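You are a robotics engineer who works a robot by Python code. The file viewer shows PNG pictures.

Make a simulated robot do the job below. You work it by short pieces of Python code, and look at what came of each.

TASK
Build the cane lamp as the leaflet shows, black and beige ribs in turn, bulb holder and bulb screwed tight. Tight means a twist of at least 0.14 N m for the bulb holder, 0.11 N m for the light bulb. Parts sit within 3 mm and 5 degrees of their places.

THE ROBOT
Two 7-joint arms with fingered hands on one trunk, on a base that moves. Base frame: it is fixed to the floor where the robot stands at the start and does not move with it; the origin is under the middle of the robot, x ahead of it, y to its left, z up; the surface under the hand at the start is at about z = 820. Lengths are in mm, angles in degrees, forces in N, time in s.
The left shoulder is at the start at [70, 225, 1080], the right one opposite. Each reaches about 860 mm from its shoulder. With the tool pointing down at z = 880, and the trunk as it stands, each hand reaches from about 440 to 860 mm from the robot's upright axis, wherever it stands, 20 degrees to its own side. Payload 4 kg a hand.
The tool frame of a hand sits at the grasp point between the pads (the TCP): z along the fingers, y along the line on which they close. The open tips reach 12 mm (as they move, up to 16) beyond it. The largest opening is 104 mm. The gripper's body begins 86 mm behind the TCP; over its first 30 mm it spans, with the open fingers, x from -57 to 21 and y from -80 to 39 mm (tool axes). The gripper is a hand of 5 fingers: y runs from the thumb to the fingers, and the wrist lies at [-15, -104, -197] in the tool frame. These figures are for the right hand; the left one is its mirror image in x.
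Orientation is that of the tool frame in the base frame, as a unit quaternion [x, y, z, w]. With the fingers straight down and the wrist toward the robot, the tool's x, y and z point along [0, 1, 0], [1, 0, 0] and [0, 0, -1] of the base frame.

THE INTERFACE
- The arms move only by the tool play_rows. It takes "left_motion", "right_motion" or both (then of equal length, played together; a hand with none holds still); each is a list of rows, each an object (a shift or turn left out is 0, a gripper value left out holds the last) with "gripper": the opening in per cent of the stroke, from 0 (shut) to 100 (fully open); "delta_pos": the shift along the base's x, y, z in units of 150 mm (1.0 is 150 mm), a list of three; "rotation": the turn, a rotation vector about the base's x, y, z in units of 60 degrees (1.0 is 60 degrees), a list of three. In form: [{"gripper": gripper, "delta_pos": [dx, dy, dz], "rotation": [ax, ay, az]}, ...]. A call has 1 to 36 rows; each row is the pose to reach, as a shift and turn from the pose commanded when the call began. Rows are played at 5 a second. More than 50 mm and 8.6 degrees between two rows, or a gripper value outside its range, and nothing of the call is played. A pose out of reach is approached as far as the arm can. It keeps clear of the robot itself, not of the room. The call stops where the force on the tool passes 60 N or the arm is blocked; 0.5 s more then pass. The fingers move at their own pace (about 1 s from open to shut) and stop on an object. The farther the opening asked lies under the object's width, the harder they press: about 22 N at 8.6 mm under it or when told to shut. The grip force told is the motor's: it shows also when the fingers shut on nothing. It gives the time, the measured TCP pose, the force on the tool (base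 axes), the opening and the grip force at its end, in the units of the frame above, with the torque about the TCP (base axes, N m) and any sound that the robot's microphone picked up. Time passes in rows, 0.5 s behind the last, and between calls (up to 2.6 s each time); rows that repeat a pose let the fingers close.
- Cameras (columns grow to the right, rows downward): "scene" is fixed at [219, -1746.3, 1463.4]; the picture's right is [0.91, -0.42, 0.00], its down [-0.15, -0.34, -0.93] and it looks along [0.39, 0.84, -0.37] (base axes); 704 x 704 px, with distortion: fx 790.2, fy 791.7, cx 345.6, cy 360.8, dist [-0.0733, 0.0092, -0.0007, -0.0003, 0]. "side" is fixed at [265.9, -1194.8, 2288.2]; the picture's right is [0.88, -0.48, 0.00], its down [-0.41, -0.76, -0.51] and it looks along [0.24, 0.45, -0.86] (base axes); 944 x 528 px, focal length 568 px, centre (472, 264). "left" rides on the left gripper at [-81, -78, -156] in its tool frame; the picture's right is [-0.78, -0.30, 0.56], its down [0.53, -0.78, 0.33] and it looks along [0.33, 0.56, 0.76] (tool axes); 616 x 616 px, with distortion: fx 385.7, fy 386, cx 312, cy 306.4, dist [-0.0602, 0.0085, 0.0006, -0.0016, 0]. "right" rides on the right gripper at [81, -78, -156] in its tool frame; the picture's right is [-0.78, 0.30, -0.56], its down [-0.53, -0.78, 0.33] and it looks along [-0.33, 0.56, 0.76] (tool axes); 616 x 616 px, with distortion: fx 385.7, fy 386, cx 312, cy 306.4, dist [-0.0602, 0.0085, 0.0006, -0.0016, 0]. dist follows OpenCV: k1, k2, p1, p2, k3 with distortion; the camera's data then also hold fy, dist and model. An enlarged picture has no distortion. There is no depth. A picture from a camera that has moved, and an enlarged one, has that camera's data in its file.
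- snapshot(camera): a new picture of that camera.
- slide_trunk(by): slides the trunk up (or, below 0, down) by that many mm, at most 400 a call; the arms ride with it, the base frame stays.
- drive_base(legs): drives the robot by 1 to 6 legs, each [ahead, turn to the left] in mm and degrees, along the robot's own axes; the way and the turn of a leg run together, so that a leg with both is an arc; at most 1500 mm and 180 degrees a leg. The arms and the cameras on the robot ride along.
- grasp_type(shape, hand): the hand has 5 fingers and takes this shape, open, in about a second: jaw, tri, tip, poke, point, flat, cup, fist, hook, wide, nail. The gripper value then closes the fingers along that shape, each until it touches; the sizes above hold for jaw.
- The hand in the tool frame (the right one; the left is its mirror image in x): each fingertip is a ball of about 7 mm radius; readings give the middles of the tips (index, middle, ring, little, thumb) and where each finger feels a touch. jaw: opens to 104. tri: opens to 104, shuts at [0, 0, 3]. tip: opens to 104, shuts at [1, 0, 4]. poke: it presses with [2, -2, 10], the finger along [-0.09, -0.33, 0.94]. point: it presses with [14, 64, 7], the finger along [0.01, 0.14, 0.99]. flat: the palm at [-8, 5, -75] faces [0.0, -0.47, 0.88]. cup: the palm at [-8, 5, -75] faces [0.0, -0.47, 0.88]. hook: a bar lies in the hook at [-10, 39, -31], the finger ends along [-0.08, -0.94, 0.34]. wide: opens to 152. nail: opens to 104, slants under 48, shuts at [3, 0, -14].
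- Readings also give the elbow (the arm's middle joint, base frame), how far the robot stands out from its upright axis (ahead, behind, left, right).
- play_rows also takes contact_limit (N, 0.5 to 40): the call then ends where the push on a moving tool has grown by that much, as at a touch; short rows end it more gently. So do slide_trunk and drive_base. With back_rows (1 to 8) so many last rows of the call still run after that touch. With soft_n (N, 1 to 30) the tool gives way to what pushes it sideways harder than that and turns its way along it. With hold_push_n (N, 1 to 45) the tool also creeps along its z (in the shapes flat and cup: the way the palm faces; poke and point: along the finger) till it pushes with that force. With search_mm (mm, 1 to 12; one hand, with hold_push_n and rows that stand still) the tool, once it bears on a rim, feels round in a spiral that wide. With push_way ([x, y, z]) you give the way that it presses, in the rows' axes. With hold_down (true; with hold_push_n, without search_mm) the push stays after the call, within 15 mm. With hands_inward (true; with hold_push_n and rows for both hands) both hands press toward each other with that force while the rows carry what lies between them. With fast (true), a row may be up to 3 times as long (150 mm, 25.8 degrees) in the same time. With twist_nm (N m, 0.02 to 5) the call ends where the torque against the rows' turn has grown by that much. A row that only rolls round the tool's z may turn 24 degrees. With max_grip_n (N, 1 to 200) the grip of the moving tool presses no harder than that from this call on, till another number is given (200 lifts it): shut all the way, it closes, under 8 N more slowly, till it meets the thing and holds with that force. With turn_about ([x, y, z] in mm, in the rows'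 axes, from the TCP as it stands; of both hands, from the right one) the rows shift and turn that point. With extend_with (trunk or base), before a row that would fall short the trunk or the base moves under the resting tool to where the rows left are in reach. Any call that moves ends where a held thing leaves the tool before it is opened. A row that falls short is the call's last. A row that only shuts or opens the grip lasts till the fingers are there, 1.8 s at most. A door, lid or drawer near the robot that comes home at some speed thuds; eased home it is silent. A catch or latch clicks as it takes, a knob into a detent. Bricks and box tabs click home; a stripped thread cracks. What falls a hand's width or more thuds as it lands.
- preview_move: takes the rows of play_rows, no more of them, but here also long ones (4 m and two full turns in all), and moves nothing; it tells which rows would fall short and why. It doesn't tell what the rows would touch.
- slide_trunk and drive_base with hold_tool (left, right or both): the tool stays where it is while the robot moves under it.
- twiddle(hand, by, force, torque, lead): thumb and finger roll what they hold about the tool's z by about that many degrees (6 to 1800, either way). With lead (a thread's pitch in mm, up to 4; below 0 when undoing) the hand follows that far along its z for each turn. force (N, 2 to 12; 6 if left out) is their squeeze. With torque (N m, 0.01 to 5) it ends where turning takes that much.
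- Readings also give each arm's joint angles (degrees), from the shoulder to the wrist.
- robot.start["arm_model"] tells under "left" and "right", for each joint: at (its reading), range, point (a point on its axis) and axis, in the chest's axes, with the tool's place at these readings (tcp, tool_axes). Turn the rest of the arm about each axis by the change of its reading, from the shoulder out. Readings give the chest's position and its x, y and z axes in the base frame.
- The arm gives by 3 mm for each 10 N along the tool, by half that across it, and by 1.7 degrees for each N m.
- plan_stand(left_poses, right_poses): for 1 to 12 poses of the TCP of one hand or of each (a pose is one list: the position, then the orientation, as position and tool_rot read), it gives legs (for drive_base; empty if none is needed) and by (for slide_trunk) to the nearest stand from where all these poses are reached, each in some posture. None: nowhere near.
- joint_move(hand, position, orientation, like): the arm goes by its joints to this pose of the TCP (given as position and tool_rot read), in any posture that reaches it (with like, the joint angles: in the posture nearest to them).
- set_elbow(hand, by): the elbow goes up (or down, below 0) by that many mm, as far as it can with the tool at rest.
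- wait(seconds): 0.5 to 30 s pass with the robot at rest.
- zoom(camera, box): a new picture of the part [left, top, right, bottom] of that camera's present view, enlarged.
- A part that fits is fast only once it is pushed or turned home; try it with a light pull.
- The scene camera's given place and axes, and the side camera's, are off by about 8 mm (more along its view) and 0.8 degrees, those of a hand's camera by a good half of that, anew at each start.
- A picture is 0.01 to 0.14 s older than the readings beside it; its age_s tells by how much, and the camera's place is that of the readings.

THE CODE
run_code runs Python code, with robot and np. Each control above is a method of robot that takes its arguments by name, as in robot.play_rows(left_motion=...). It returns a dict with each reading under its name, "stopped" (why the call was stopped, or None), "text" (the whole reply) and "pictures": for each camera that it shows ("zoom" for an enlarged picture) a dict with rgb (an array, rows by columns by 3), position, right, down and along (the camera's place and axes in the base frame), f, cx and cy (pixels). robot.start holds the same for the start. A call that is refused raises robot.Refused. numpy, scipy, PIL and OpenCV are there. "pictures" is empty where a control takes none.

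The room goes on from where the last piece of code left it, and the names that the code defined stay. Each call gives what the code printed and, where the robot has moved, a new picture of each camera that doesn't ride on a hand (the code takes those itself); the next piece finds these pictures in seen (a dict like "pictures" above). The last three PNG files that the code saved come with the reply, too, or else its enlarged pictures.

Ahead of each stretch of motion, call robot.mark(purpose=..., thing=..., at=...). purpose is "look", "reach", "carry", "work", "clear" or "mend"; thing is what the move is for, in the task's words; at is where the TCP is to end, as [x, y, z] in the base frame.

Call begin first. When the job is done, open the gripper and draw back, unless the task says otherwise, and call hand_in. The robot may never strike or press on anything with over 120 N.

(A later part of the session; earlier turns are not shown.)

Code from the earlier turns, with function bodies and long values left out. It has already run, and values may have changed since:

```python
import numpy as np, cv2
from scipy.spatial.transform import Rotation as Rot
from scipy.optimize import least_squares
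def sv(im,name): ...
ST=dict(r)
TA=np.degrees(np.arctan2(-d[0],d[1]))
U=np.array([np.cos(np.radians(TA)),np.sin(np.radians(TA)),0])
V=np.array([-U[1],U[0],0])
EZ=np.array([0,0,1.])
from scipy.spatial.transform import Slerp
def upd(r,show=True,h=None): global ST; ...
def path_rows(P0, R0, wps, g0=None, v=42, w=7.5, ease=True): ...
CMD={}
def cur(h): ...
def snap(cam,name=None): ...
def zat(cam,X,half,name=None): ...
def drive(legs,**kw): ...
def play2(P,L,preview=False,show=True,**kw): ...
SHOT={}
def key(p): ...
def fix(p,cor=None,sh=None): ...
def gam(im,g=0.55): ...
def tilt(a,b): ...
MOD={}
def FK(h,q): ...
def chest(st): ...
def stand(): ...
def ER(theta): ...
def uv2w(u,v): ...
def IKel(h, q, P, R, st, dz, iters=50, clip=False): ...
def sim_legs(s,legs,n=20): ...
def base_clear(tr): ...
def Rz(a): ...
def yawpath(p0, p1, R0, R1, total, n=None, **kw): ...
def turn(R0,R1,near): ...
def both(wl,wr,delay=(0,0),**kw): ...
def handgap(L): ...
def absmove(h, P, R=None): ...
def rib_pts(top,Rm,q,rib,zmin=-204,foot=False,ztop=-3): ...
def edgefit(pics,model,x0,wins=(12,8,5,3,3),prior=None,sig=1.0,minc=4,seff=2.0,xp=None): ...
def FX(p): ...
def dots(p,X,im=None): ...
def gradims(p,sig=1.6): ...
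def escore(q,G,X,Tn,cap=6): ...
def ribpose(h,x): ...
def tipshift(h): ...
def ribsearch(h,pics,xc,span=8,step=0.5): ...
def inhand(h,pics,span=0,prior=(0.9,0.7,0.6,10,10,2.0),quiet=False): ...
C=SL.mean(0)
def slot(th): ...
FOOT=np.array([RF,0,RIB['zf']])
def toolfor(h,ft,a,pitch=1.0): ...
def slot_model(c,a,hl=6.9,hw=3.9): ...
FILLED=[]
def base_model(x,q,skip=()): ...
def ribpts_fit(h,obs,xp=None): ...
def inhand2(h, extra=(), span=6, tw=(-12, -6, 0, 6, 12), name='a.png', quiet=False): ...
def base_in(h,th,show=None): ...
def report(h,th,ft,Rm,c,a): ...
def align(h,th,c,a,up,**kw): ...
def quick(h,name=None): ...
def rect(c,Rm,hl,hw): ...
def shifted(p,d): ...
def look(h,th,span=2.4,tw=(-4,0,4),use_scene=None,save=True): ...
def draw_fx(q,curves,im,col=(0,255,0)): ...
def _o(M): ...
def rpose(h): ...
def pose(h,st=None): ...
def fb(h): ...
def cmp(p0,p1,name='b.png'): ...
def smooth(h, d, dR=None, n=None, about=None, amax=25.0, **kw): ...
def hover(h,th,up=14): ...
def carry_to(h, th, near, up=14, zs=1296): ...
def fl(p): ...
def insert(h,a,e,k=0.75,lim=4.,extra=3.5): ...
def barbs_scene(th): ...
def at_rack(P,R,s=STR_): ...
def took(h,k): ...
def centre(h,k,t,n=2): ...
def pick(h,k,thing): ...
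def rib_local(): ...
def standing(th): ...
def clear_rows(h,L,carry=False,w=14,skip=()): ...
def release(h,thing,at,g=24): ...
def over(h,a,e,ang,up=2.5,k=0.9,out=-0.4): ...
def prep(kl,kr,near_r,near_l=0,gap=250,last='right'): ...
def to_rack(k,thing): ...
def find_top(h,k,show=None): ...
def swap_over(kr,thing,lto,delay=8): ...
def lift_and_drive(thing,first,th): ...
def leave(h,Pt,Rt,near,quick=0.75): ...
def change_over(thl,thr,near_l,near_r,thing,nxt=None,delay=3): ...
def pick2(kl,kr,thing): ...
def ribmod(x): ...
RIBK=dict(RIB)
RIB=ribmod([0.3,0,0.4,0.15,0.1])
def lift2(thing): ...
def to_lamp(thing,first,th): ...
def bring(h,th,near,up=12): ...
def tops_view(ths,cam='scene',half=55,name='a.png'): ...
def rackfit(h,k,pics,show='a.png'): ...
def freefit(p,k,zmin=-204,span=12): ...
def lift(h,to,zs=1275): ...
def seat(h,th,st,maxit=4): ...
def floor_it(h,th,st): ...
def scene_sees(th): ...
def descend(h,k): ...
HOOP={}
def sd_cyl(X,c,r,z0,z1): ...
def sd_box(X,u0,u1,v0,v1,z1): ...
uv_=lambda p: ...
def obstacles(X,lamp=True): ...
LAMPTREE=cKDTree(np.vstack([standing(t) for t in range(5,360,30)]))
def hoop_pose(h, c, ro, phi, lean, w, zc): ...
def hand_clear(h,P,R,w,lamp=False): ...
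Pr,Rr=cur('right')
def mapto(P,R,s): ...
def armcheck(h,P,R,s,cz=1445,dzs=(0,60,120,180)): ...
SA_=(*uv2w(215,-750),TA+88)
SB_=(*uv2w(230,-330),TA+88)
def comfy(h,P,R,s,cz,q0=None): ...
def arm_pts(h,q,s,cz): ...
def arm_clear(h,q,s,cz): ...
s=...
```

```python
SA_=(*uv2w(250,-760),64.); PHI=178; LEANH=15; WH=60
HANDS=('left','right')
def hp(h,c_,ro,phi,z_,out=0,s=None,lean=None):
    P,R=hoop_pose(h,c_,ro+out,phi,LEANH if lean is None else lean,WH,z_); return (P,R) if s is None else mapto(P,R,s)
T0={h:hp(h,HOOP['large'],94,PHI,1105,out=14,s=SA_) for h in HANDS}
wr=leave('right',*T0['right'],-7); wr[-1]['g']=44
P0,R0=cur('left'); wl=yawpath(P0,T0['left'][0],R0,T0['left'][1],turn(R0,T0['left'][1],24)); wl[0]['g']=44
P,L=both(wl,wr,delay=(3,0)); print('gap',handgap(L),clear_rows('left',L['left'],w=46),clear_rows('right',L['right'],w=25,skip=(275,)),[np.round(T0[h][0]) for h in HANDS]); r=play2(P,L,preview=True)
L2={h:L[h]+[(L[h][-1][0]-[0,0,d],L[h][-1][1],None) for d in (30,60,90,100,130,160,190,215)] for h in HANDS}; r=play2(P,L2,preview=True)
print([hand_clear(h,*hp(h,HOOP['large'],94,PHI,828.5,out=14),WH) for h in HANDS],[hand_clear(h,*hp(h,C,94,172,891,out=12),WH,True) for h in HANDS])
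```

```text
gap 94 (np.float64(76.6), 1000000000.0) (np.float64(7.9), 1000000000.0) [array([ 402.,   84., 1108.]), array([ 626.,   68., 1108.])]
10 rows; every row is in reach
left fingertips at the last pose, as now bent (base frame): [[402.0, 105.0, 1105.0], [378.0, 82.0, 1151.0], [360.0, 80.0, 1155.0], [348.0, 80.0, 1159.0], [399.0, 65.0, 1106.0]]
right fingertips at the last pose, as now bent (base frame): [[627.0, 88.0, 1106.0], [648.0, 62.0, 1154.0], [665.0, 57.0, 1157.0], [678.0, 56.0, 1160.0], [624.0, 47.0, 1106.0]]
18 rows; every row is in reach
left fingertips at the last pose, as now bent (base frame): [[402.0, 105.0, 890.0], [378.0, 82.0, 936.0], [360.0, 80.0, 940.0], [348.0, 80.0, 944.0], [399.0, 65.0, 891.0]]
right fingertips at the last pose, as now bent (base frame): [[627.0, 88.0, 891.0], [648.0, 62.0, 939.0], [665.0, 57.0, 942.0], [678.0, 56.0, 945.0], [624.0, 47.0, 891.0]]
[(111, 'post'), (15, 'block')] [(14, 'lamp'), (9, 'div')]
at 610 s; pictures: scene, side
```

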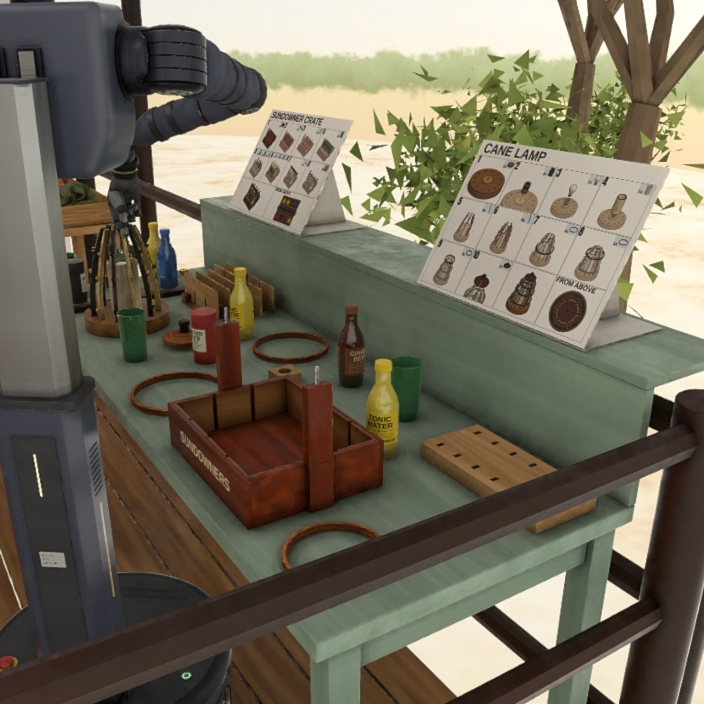

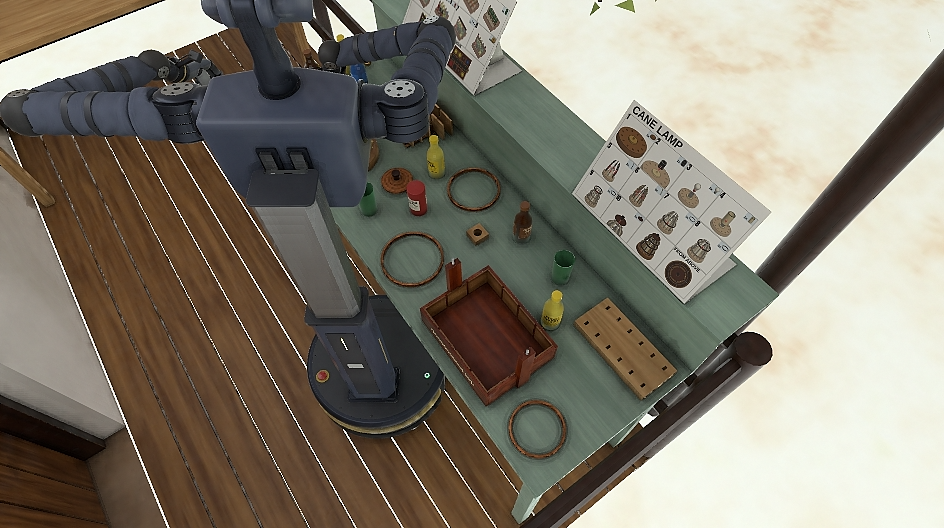

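```python
wr=leave('right',*T0['right'],-7); wr[1]['p']=wr[1]['p']+[0,0,14]; wr[-1]['g']=44
P,L=both(wl,wr,delay=(3,0)); print('gap',handgap(L),clear_rows('right',L['right'][3:],w=40))
robot.mark(purpose='reach',thing='large hoop',at=fl(hp('right',HOOP['large'],94,PHI,828.5)[0]))
r=play2(P,L)
print(ST['left_fingertips'],ST['right_fingertips'],ST['left_elbow'],ST['right_elbow'])
tops_view(FILLED)
from scipy.optimize import minimize
def plan3(tgt,x0,want=45):
    s=stand(); d=(tgt[2]-s[2]+180)%360-180
    form=lambda x:[[x[0],x[1]],[x[2],x[3]],[x[4],d-x[1]-x[3]]] if len(x0)==5 else [[x[0],x[1]],[x[2],d-x[1]]]
    def cl(tr):
        col=np.array([[-185,-88],[-185,88],[-58,-88],[-58,88]]); m=1e9
        for x,y,h in tr:
            c_,s_=np.cos(np.radians(h)),np.sin(np.radians(h)); W=col@np.array([[c_,s_],[-s_,c_]])+[x,y]; u,v=np.array([x,y])@U[:2],np.array([x,y])@V[:2]
            m=min(m,359-(W@U[:2]).max(),np.hypot(u-395,v+1090)-315,np.hypot(u-395,v-440)-315)
        return m
    def f(x):
        lg=form(x); tr=sim_legs(s,lg); return np.r_[(tr[-1][:2]-np.array(tgt[:2]))*2,max(0,want-cl(tr))*1.5,[0.012*l[0] for l in lg],[0.08*l[1] for l in lg]]
    r=least_squares(f,x0); legs=[[float(round(a,1)),float(round(b,1))] for a,b in form(r.x)]; tr=sim_legs(s,legs); print(legs,'end',np.round(tr[-1]),'clear',base_clear(tr)); return legs
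legs=plan3(SA_,[-450,44,60]); legs3=plan3(SA_,[-200,30,-250,10,60])
```

```text
gap 94 (np.float64(33.6), 1000000000.0)
time: 612.3 | left_position: [397.6, 84.2, 1108.7] | left_tool_rot: [0.035, 0.99, -0.006, 0.134] | left_wrist_force: [0.9, 0.3, -0.2] | left_moment: [-0.01, 0.0, 0.02] | left_grip_width: 46.2 | left_grasp_force: 0.1 | left_joint angles: [58.8, 45.5, -95.3, 139.9, 15.8, -95.9, 123.0] | right_position: [624.8, 66.8, 1110.4] | right_tool_rot: [0.032, 0.991, 0.003, -0.128] | right_wrist_force: [-0.3, 0.0, 0.0] | right_moment: [-0.03, -0.02, 0.04] | right_grip_width: 44.6 | right_grasp_force: 0.1 | right_joint angles: [76.1, 50.3, -100.8, 116.7, -133.5, 41.7, -115.6] | left joints allow a turn about the tool's z of: [360.0, -50.0] | right joints allow a turn about the tool's z of: [320.0, -20.0] | robot x, y, heading: [321.5, -313.6, 61.9]
[[-0.4, 30.1, 3.8], [8.6, -3.0, -47.2], [24.7, -6.4, -55.3], [36.3, -8.1, -62.3], [0.2, -30.9, 3.2]] [[-0.2, 29.8, 4.2], [-7.7, -3.8, -46.5], [-25.3, -6.6, -55.6], [-37.6, -7.8, -62.4], [0.0, -31.4, 2.3]] [60.3, 142.4, 1308.1] [868.6, -279.8, 1378.7]
[[-493.8, 53.1], [69.0, -51.0]] end [ 309. -723.   64.] clear (13, 12)
[[-115.2, 34.5], [-300.1, 1.1], [1.1, -33.5]] end [ 337. -722.   64.] clear (28, 49)
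at 612 s; pictures: scene, side, a.png
```

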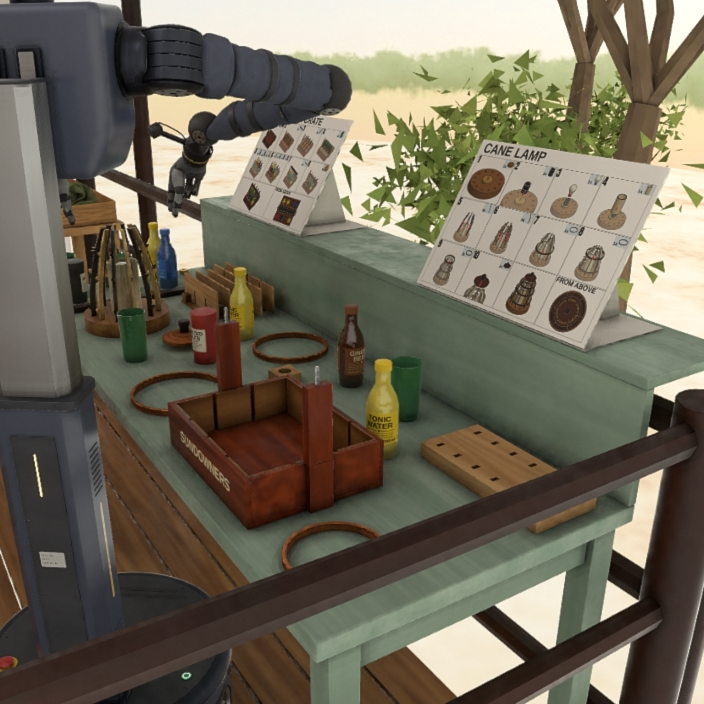

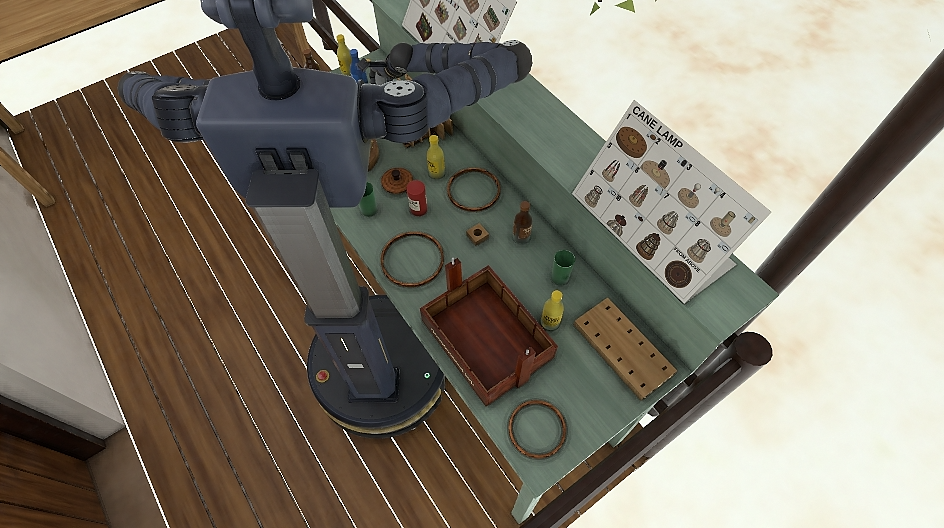

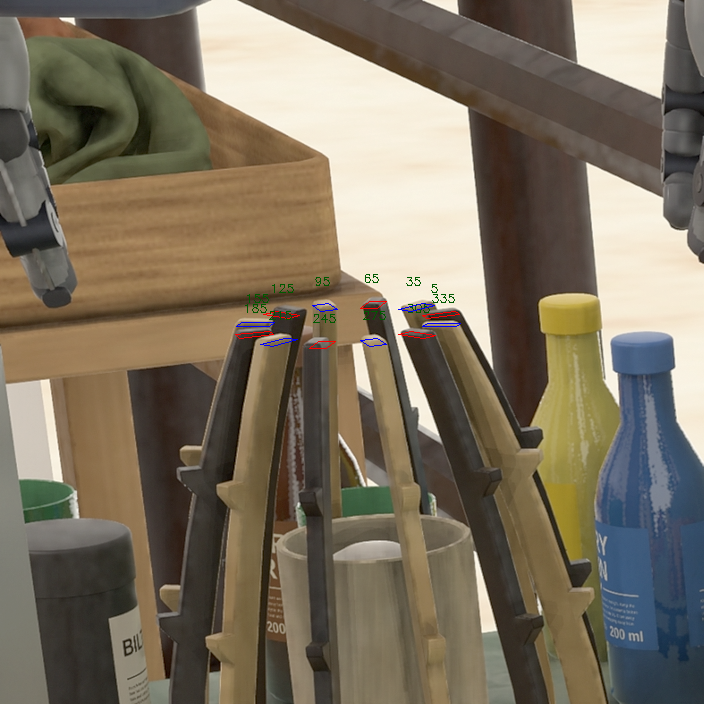

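```python
pl=zat('left',C+[0,0,120],190); pr=zat('right',C+[0,0,120],190)
def lamp_fit(p,show=True):
    # shift of the whole lamp in this picture, by the base's rim and all barbs
    def md(x,q):
        X,Tn,M=base_model(x,q); return X+[0,0,x[3]],Tn,M
    x,inf=edgefit([p],md,np.zeros(4),wins=(12,8,5,3,3),prior=np.array([3,3,.3,2.]),minc=3); return x,inf
def rib_at(th,x,d=np.zeros(3)):
    c,a=slot(th); Rm=Rz(a)@tilt(x[0],x[1]); return c+d+[0,0,-9.5+x[2]]-Rm@(FOOT+[0,0,10]),Rm
ims=[]; PP=[]
for p in (pl,pr):
    x,inf=lamp_fit(p); print(x,inf); PP.append((p,np.array([x[0],x[1],x[3]])))
TILT={}
im=[gam(p['rgb'],0.7).copy() for p,d in PP]
for th in range(5,360,30):
    rb=RIBK if th%60==5 else RIB; pics=[dict(FX(p),fixed=True,dd=d) for p,d in PP]
    md=lambda x,q:rib_pts(*rib_at(th,x,q['dd']),q,rb,zmin=-110)
    x,inf=edgefit(pics,md,np.array([0,0.4,0]),wins=(7,5,3,3),prior=np.array([1.,1,0.7]),minc=3); TILT[th]=x; print(th,x,inf)
    for i,q in enumerate(pics): im[i]=dots(q,md(x,q)[0],im[i])
sv(np.hstack(im),'a.png')
```

```text
[ 0.62  1.02  0.   -0.49] {'n': 40, 'med': 0.25, 'inl': 0.9}
[-2.23  0.14  0.   -0.2 ] {'n': 40, 'med': 0.51, 'inl': 0.9}
5 [-0.02  0.76  0.06] {'n': 199, 'med': 0.5, 'inl': 0.82}
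35 [0.15 0.62 0.18] {'n': 188, 'med': 0.5, 'inl': 0.86}
65 [ 0.12  0.63 -0.25] {'n': 194, 'med': 0.54, 'inl': 0.76}
95 [0.1  0.77 0.05] {'n': 216, 'med': 0.47, 'inl': 0.87}
125 [-0.63  0.7  -0.01] {'n': 156, 'med': 1.23, 'inl': 0.6}
155 [ 0.43  0.76 -0.01] {'n': 195, 'med': 0.49, 'inl': 0.84}
185 [ 0.49  0.57 -0.35] {'n': 216, 'med': 0.54, 'inl': 0.87}
215 [ 0.93  0.44 -0.57] {'n': 224, 'med': 0.54, 'inl': 0.87}
245 [ 0.67  0.55 -0.57] {'n': 229, 'med': 0.26, 'inl': 0.98}
275 [-0.05  0.65 -0.07] {'n': 226, 'med': 0.27, 'inl': 0.92}
305 [-0.    0.69  0.06] {'n': 225, 'med': 0.5, 'inl': 0.88}
335 [1.07 0.68 0.3 ] {'n': 224, 'med': 0.47, 'inl': 0.9}
at 612 s; pictures: a.png
```

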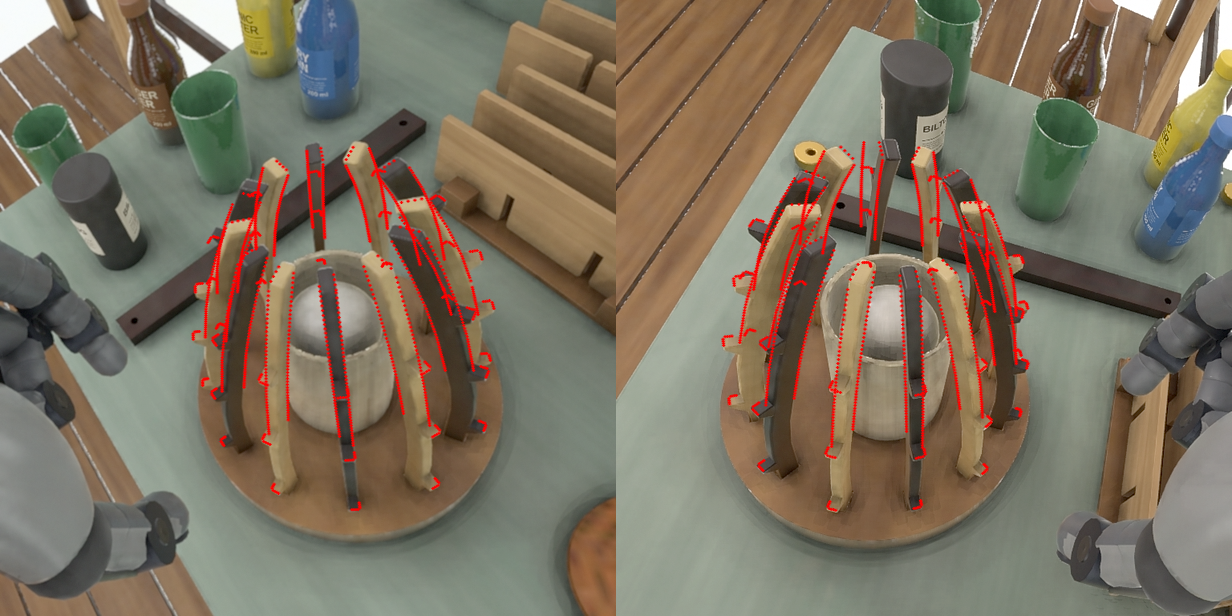

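```python
SA_=(*uv2w(228,-762),62.)
legs=plan3(SA_,[-200,30,-250,10,0],want=48)
if min(base_clear(sim_legs(stand(),legs)))>=40:
    r=drive(legs); print(stand(),Rz(-stand()[2])@np.array([HOOP['large'][0]-stand()[0],HOOP['large'][1]-stand()[1],0]))
    for h in HANDS: print(h,hp(h,HOOP['large'],94,PHI,1105,out=14)[0]-pose(h)[0],ST[h+'_elbow'])
```

```text
[[-191.2, 36.3], [-226.9, -0.6], [-3.6, -35.6]] end [ 320. -727.   62.] clear (44, 55)
time: 617.6 | left_position: [397.0, -327.2, 1108.4] | left_tool_rot: [0.04, 0.99, -0.007, 0.135] | left_wrist_force: [-0.5, -1.8, 0.1] | left_moment: [-0.01, 0.01, 0.02] | left_grip_width: 46.2 | left_grasp_force: 0.0 | left_joint angles: [58.7, 45.5, -95.2, 139.9, 15.7, -95.9, 122.8] | right_position: [624.8, -347.3, 1109.3] | right_tool_rot: [0.037, 0.991, 0.005, -0.132] | right_wrist_force: [-0.6, 0.7, -0.1] | right_moment: [0.03, 0.0, -0.01] | right_grip_width: 44.6 | right_grasp_force: 0.1 | right_joint angles: [76.0, 50.3, -100.7, 116.5, -133.1, 41.4, -115.9] | robot x, y, heading: [314.3, -722.3, 61.6]
(314.3, -722.3, 61.6, 1439.7) [447.33   5.47   0.  ]
left [12.39  4.58  0.51] [57.9, -266.1, 1311.2]
right [10.66 14.35 -0.28] [864.4, -694.1, 1379.9]
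at 618 s; pictures: scene, side
```

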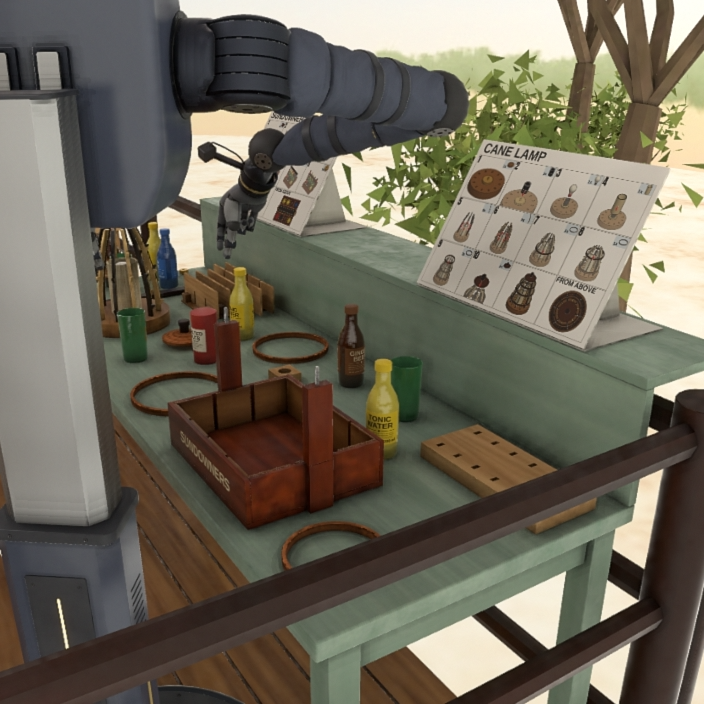

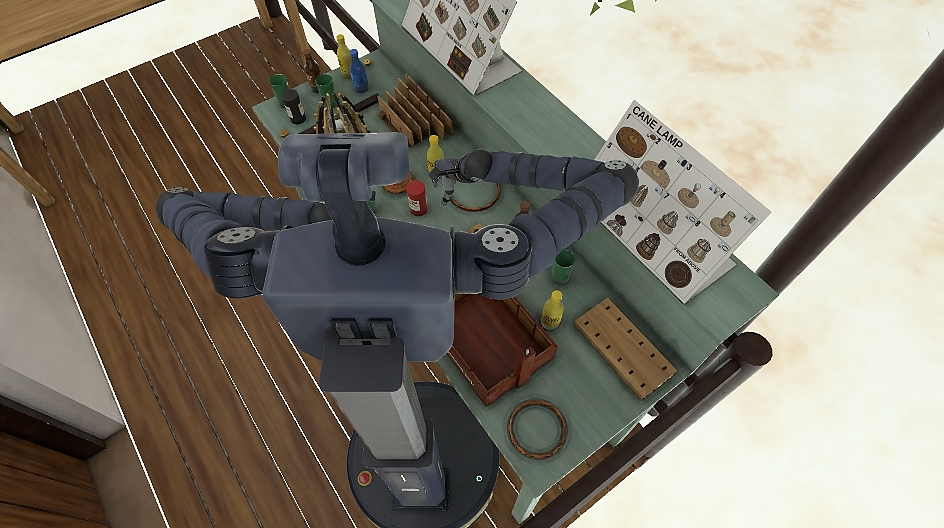

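```python
def tips(h):
    f=np.array(ST[h+'_fingertips'],float); return f[0],f[4]
def hp(h,c_,ro,phi,z_,out=0,lean=None,tp=None):
    ti,tt=tips(h) if tp is None else tp; w=np.linalg.norm(ti-tt); y=(ti-tt)/w; z=np.array([0,0,1.])-y[2]*y; z/=np.linalg.norm(z); F=np.array([np.cross(y,z),y,z]).T
    P,R=hoop_pose(h,c_,ro,phi,LEANH if lean is None else lean,w,z_); mid=P+3.3*R[:,2]+out*(1 if h=='left' else -1)*ER(phi); R=R@F.T
    return mid-R@(ti+tt)/2,R
def move2(T,v=30,preview=False,show=False,**kw):
    W={h:[dict(absmove(h,*T[h]),v=v)] for h in HANDS}; P={h:cur(h) for h in HANDS}
    n=max(len(path_rows(*P[h],W[h])) for h in HANDS); n=max(n,2); t=np.arange(1,n+1)/n; s=t*t*(3-2*t); L={}
    for h in HANDS:
        sl=Slerp([0,1],Rot.from_matrix([P[h][1],W[h][0]['R']])); L[h]=[(P[h][0]+u*(W[h][0]['p']-P[h][0]),sl(u).as_matrix(),None) for u in s]
    return play2(P,L,preview=preview,show=show,**kw)
T1={h:hp(h,HOOP['large'],94,PHI,1008,out=13) for h in HANDS}
robot.mark(purpose='reach',thing='large hoop',at=fl(hp('right',HOOP['large'],94,PHI,828.5)[0]))
r=move2(T1,v=28); print(r['stopped'],[ (ST[h+'_joint angles'],ST[h+'_elbow']) for h in HANDS],stand())
s=stand(); cl=[arm_clear(h,ST[h+'_joint angles'],s,s[3]-178) for h in HANDS]; hc=[hand_clear(h,pose(h)[0]-[0,0,178],pose(h)[1],WH) for h in HANDS]; print(cl,hc)
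if not r['stopped'] and min(c_[0] for c_ in cl)>25:
    r=robot.slide_trunk(by=-158); CMD.clear(); upd(r)
ims=[gam(snap(h)['rgb'],0.75) for h in HANDS]; sv(np.hstack(ims),'a.png')
```

```text
None [([50.3, 39.9, -100.9, 124.7, 4.5, -88.8, 128.1], [73.8, -285.0, 1266.5]), ([64.8, 44.7, -102.0, 102.1, -142.9, 29.5, -117.3], [844.2, -675.9, 1329.1])] (314.3, -722.3, 61.6, 1438.6)
[(146, 'crate'), (59, 'post')] [(109, 'post'), (19, 'block')]
time: 621.7 | left_position: [410.9, -323.2, 855.6] | left_tool_rot: [0.014, 0.991, 0.0, 0.132] | left_wrist_force: [0.9, -0.5, 0.1] | left_moment: [-0.01, 0.0, 0.01] | left_grip_width: 46.2 | left_grasp_force: 0.1 | left_joint angles: [50.3, 39.9, -101.0, 124.6, 4.5, -88.8, 128.2] | right_position: [632.0, -330.6, 853.7] | right_tool_rot: [0.016, 0.991, 0.016, -0.131] | right_wrist_force: [-0.3, 0.1, -0.1] | right_moment: [0.0, 0.01, -0.01] | right_grip_width: 44.6 | right_grasp_force: 0.0 | right_joint angles: [64.9, 44.7, -102.2, 102.0, -143.1, 29.4, -117.1] | robot x, y, heading: [314.3, -722.4, 61.6]
at 622 s; pictures: scene, side, a.png
```

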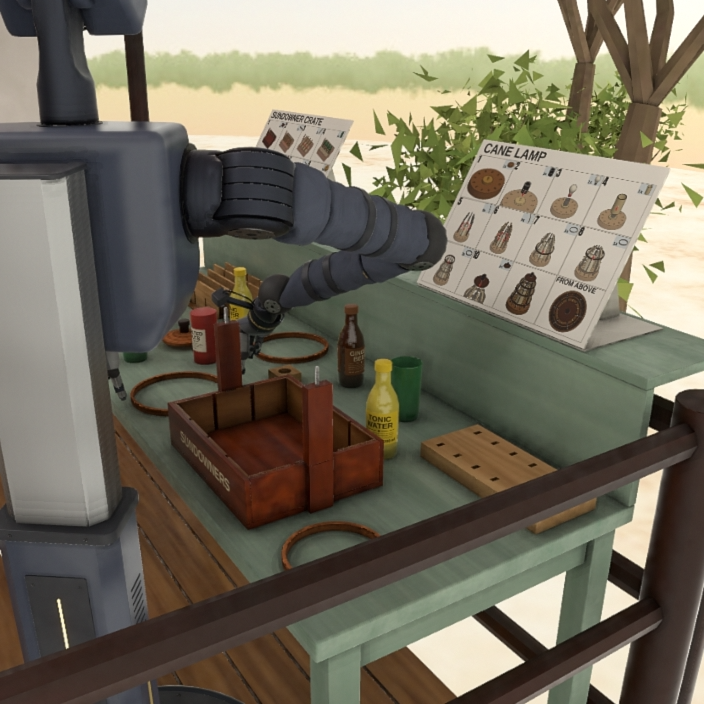

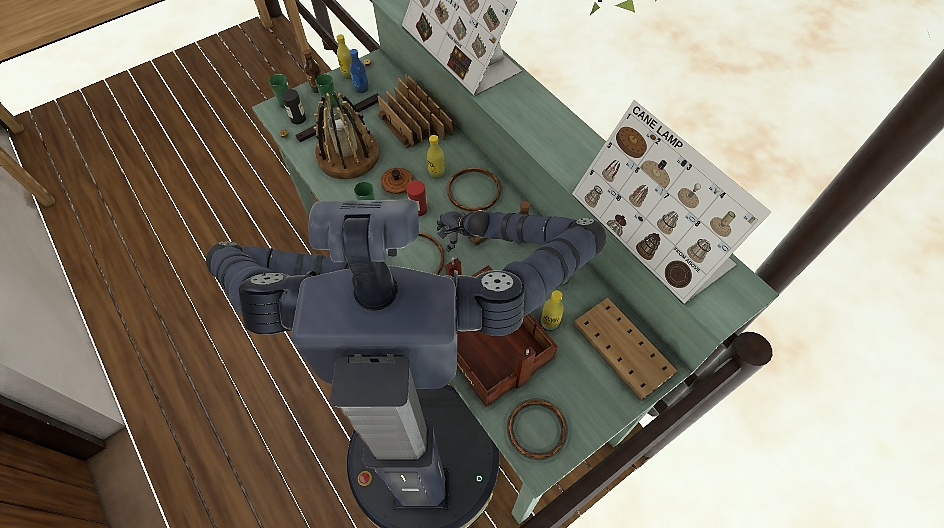

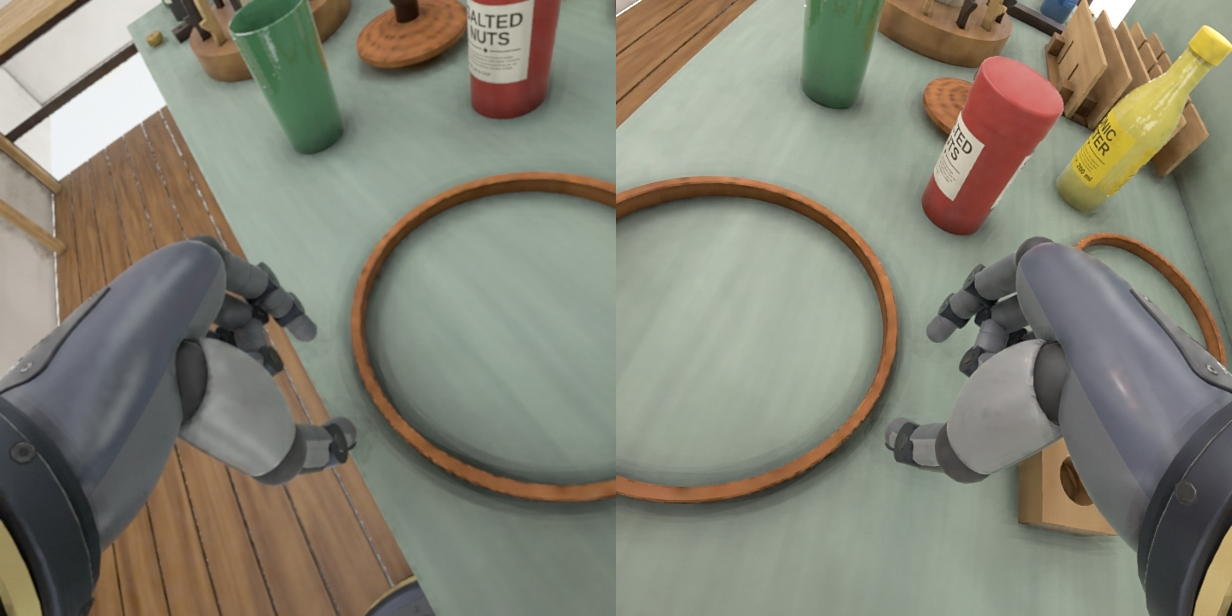

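```python
HW=5.9; HH=11.9
def hoop_pts(c_,Rm,ro,q,n=90,hw=None,hh=None):
    hw=HW if hw is None else hw; hh=HH if hh is None else hh
    o=Rm.T@(q['position']-c_); th=np.linspace(0,2*np.pi,n,endpoint=False); cs=np.c_[np.cos(th),np.sin(th),0*th]; tn=np.c_[-np.sin(th),np.cos(th),0*th]; d=cs@o
    zo=np.where(d>ro,0.3,hh-0.3); zi=np.where(d<ro-hw,0.3,hh-0.3)
    X=np.vstack([cs*(ro-0.1)+zo[:,None]*EZ,cs*(ro-hw+0.1)+zi[:,None]*EZ]); return c_+X@Rm.T,np.vstack([tn,tn])@Rm.T
def hoop_in(h,c0,ro,ptilt=0.15,wins=(14,9,6,4,3),x0=None,half=230,mask=None):
    p=zat(h,np.array(c0)+0.35*(pose(h)[0]-c0),half); SHOT.pop(key(p),None)
    def md(x,q):
        X,Tn=hoop_pts(c0+x[:3],tilt(x[3],x[4]),ro,q); return (X,Tn) if mask is None else (X,Tn,mask(X,q))
    x,inf=edgefit([p],md,np.zeros(5) if x0 is None else x0,wins=wins,prior=np.array([6,6,6,ptilt,ptilt]),minc=3)
    return c0+x[:3],x,inf,dots(p,md(x,fix(p))[0],gam(p['rgb'],0.75))
def tip_rel(h,c_,Rm,ro):
    P,R=pose(h); out=[]
    for t in tips(h):
        v=Rm.T@(P+R@t-c_); out.append([np.hypot(v[0],v[1])-ro-7,v[2],np.degrees(np.arctan2(v[1],v[0]))%360])
    return np.array(out)
def see_hoop(c0,ro,ptilt=0.15,name='a.png',**kw):
    res={}; ims=[]
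    for h in HANDS:
        c_,x,inf,im=hoop_in(h,np.array(c0,float),ro,ptilt,**kw); res[h]=(c_,tilt(x[3],x[4])); ims.append(im)
        print(h,'hoop',c_,'tilt',x[3:],inf,'| index,thumb (gap,height,az):',tip_rel(h,*res[h],ro).round(1).tolist(),'F',ST[h+'_wrist_force'])
    if name: sv(np.hstack(ims),name)
    return res
HC=np.array([*HOOP['large'][:2],820.5]); res=see_hoop(HC,94)
```

```text
left hoop [ 523.37 -326.18  821.7 ] tilt [-0.    0.02] {'n': 120, 'med': 0.25, 'inl': 0.98} | index,thumb (gap,height,az): [[14.2, 30.5, 162.8], [14.5, 30.6, 193.4]] F [0.9, -0.5, 0.1]
right hoop [ 521.35 -325.85  819.35] tilt [ 0.   -0.01] {'n': 126, 'med': 0.26, 'inl': 0.98} | index,thumb (gap,height,az): [[11.6, 31.3, 13.3], [12.2, 31.5, 341.9]] F [-0.3, 0.1, -0.1]
at 622 s; pictures: a.png
```

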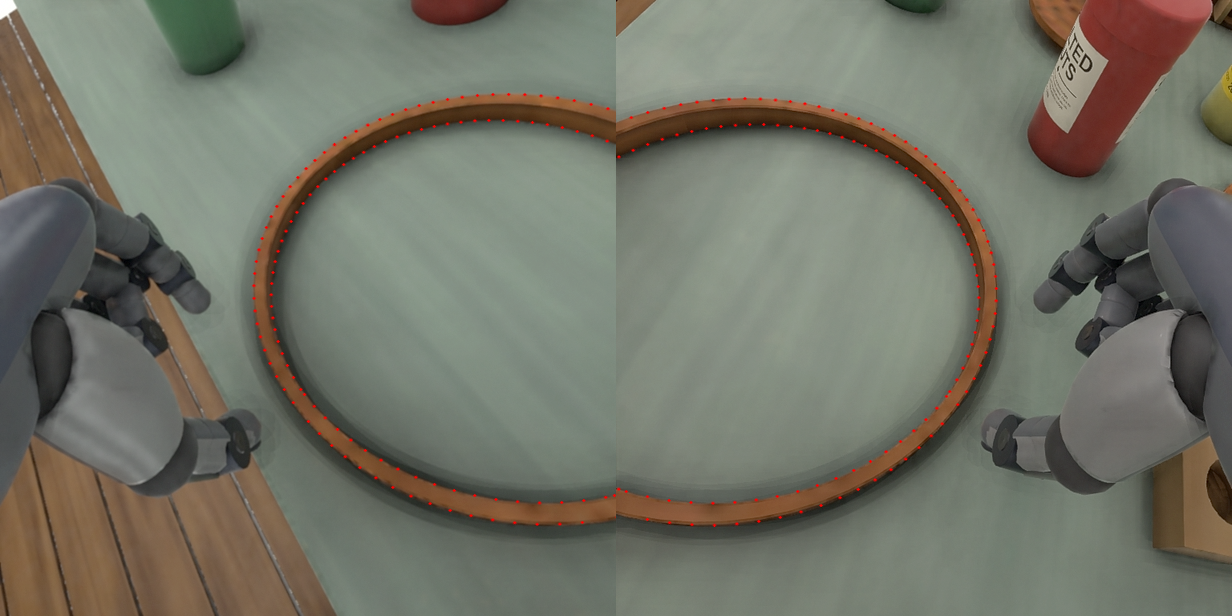

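```python
T2={h:hp(h,res[h][0],94,PHI,res[h][0][2]+8.2,out=3.5) for h in HANDS}
r=move2(T2,v=7,contact_limit=4); print(r['stopped'])
res=see_hoop(HC,94)
p=zat('scene',np.array([425,-325,828.]),14); sv(gam(p['rgb'],0.7),'b.png')
```

```text
stopped in row 6 (right hand): the force on the tool changed by as much as was asked; the commanded pose now lies on the row's line, as far along as the tool got
left hoop [ 523.08 -326.79  821.61] tilt [-0.01  0.04] {'n': 122, 'med': 0.25, 'inl': 1.0} | index,thumb (gap,height,az): [[4.0, 10.2, 161.3], [4.2, 10.3, 195.1]] F [0.2, 0.2, 0.9]
right hoop [ 521.43 -324.84  819.81] tilt [-0.01  0.02] {'n': 125, 'med': 0.25, 'inl': 0.98} | index,thumb (gap,height,az): [[4.7, 10.2, 14.5], [5.3, 10.4, 340.9]] F [0.3, 0.8, 0.1]
at 624 s; pictures: scene, side, a.png, b.png
```

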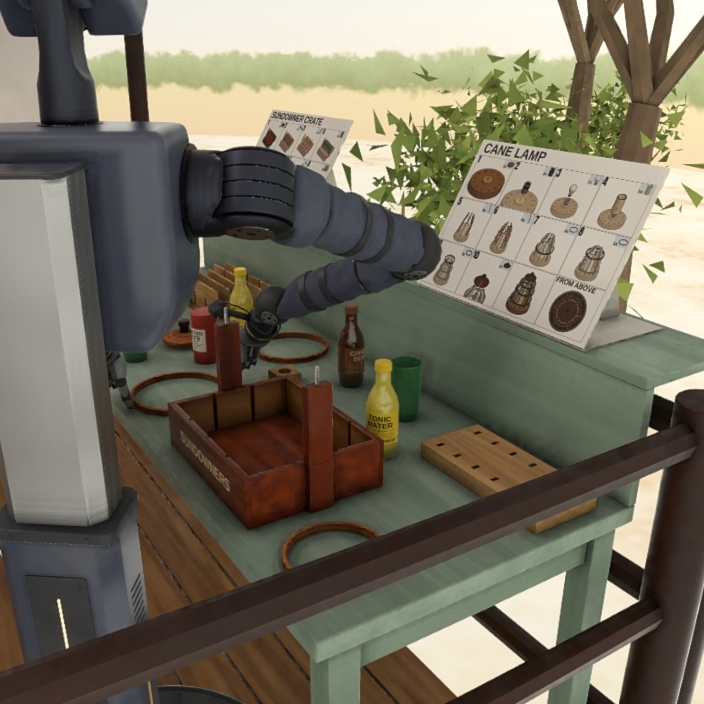

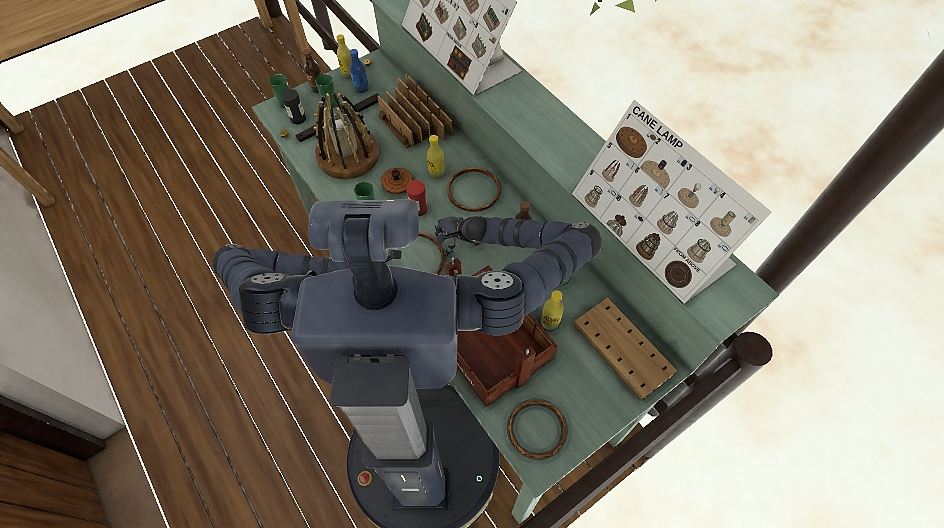

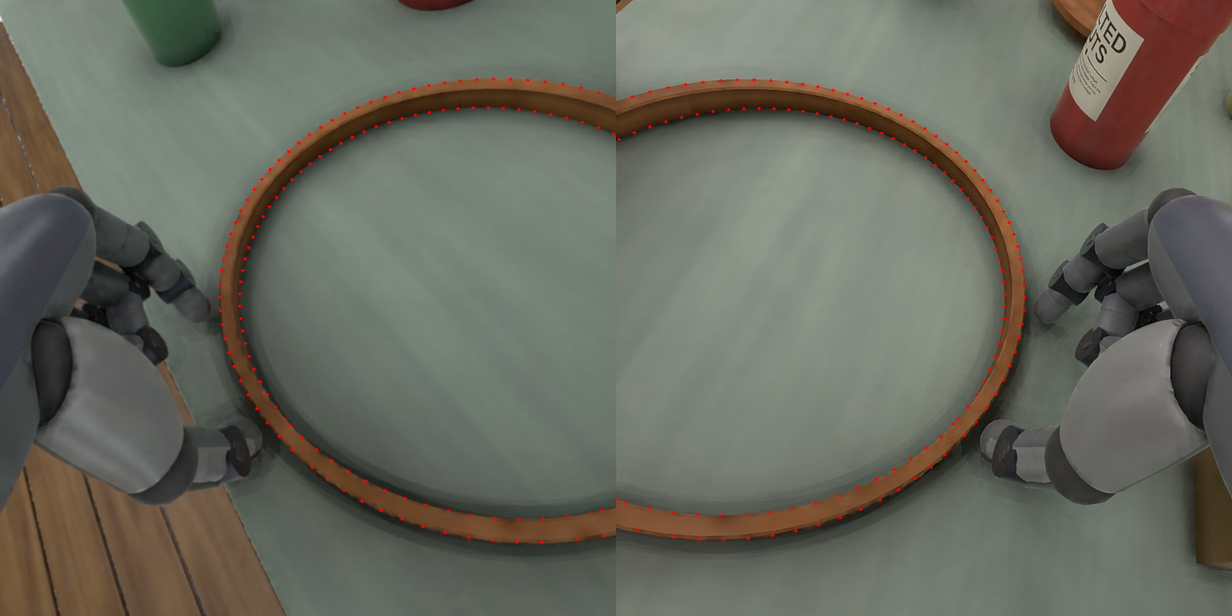

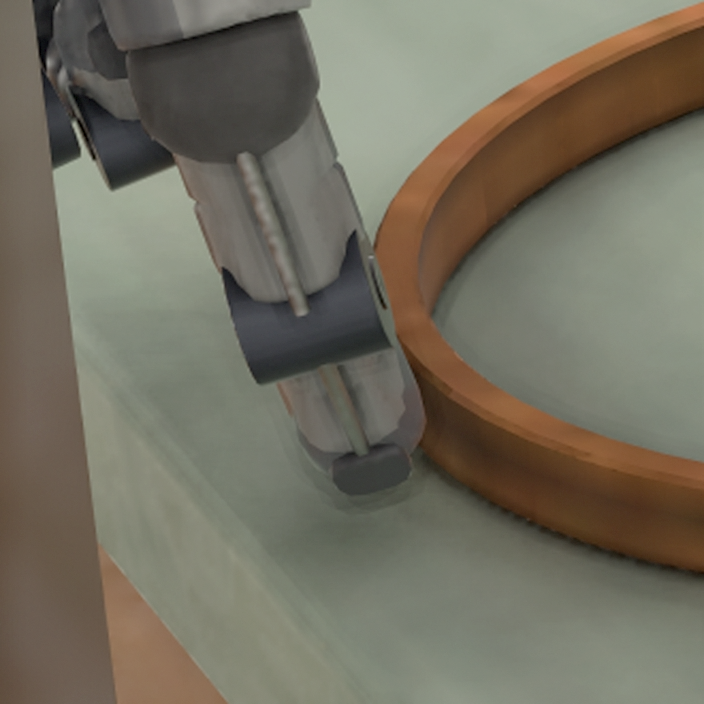

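```python
Ls={}; P={h:cur(h) for h in HANDS}
for h in HANDS:
    g_=tip_rel(h,*res[h],94)[:,0].mean(); d=-(1 if h=='left' else -1)*ER(PHI)*(g_-0.8)+[0,0,-1.3]
    Ls[h]=[(P[h][0]+d*u,P[h][1],None) for u in (0.4,0.8,1,1,1,1,1,1,1)]
r=play2(P,Ls,hold_push_n=5,hands_inward=True); print(r['text'])
res=see_hoop(HC,94)
p=zat('scene',np.array([425,-325,828.]),14); sv(gam(p['rgb'],0.7),'b.png')
```

```text
time: 625.7 | left_position: [429.1, -322.0, 833.8] | left_tool_rot: [0.011, 0.992, 0.001, 0.127] | left_wrist_force: [-5.8, -0.7, 1.0] | left_mean force: [-4.11, 0.4, 1.02] | left_moment: [-0.02, -0.02, -0.03] | left_grip_width: 47.2 | left_grasp_force: 0.0 | left_touch: [[-4.3, 29.3, 5.6], -, -, -, [-5.8, -30.1, 5.3]] | left_joint angles: [48.4, 36.0, -100.4, 119.0, 3.8, -87.7, 128.0] | right_position: [619.3, -328.8, 834.0] | right_tool_rot: [0.016, 0.992, 0.016, -0.127] | right_wrist_force: [7.1, -0.4, 3.3] | right_mean force: [5.48, -0.37, 2.79] | right_moment: [-0.05, -0.03, 0.08] | right_grip_width: 43.3 | right_grasp_force: 0.1 | right_touch: [[4.8, 28.4, 6.6], -, -, -, [1.1, -31.3, 7.1]] | right_joint angles: [61.0, 42.3, -100.6, 100.1, -147.5, 30.1, -115.0] | left joints allow a turn about the tool's z of: [360.0, -70.0] | right joints allow a turn about the tool's z of: [360.0, -80.0] | robot x, y, heading: [314.3, -722.4, 61.6]
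time: 625.7
left_position: [429.1, -322.0, 833.8]
left_tool_rot: [0.011, 0.992, 0.001, 0.127]
left_wrist_force: [-5.8, -0.7, 1.0]
left_mean force: [-4.11, 0.4, 1.02]
left_moment: [-0.02, -0.02, -0.03]
left_grip_width: 47.2
left_grasp_force: 0.0
left_shape: tip
left_fingertips: [[-0.4, 30.1, 3.8], [8.6, -3.0, -47.2], [24.7, -6.4, -55.3], [36.3, -8.1, -62.3], [0.9, -32.5, 2.8]]
left_touch: [[-4.3, 29.3, 5.6], -, -, -, [-5.8, -30.1, 5.3]]
left_joint angles: [48.4, 36.0, -100.4, 119.0, 3.8, -87.7, 128.0]
left_elbow: [92.4, -289.4, 1092.3]
right_position: [619.3, -328.8, 834.0]
right_tool_rot: [0.016, 0.992, 0.016, -0.127]
right_wrist_force: [7.1, -0.4, 3.3]
right_mean force: [5.48, -0.37, 2.79]
right_moment: [-0.05, -0.03, 0.08]
right_grip_width: 43.3
right_grasp_force: 0.1
right_shape: tip
right_fingertips: [[-0.5, 30.4, 5.0], [-7.7, -3.8, -46.5], [-25.3, -6.6, -55.6], [-37.6, -7.8, -62.4], [-1.2, -30.9, 2.7]]
right_touch: [[4.8, 28.4, 6.6], -, -, -, [1.1, -31.3, 7.1]]
right_joint angles: [61.0, 42.3, -100.6, 100.1, -147.5, 30.1, -115.0]
right_elbow: [836.1, -670.6, 1154.6]
left joints allow a turn about the tool's z of: [360.0, -70.0]
right joints allow a turn about the tool's z of: [360.0, -80.0]
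trunk travel left (down, up): [-777.0, 163.0]
robot x, y, heading: [314.3, -722.4, 61.6]
stands out: [550.0, 270.0, 471.0, 504.0]
chest position: [316.2, -723.9, 1281.3]
chest axes: [[0.4774, 0.8787, 0.0001], [-0.8787, 0.4774, 0.0001], [0.0, -0.0001, 1.0]]
left hoop [ 523.96 -327.38  820.11] tilt [-0.02  0.03] {'n': 125, 'med': 0.27, 'inl': 1.0} | index,thumb (gap,height,az): [[-2.3, 8.4, 159.6], [-1.4, 8.8, 196.5]] F [-5.8, -0.7, 1.0]
right hoop [ 521.24 -326.08  819.54] tilt [ 0. -0.] {'n': 130, 'med': 0.25, 'inl': 0.95} | index,thumb (gap,height,az): [[-1.6, 9.5, 16.4], [-0.8, 9.8, 340.6]] F [7.1, -0.4, 3.3]
at 626 s; pictures: scene, side, a.png, b.png
```

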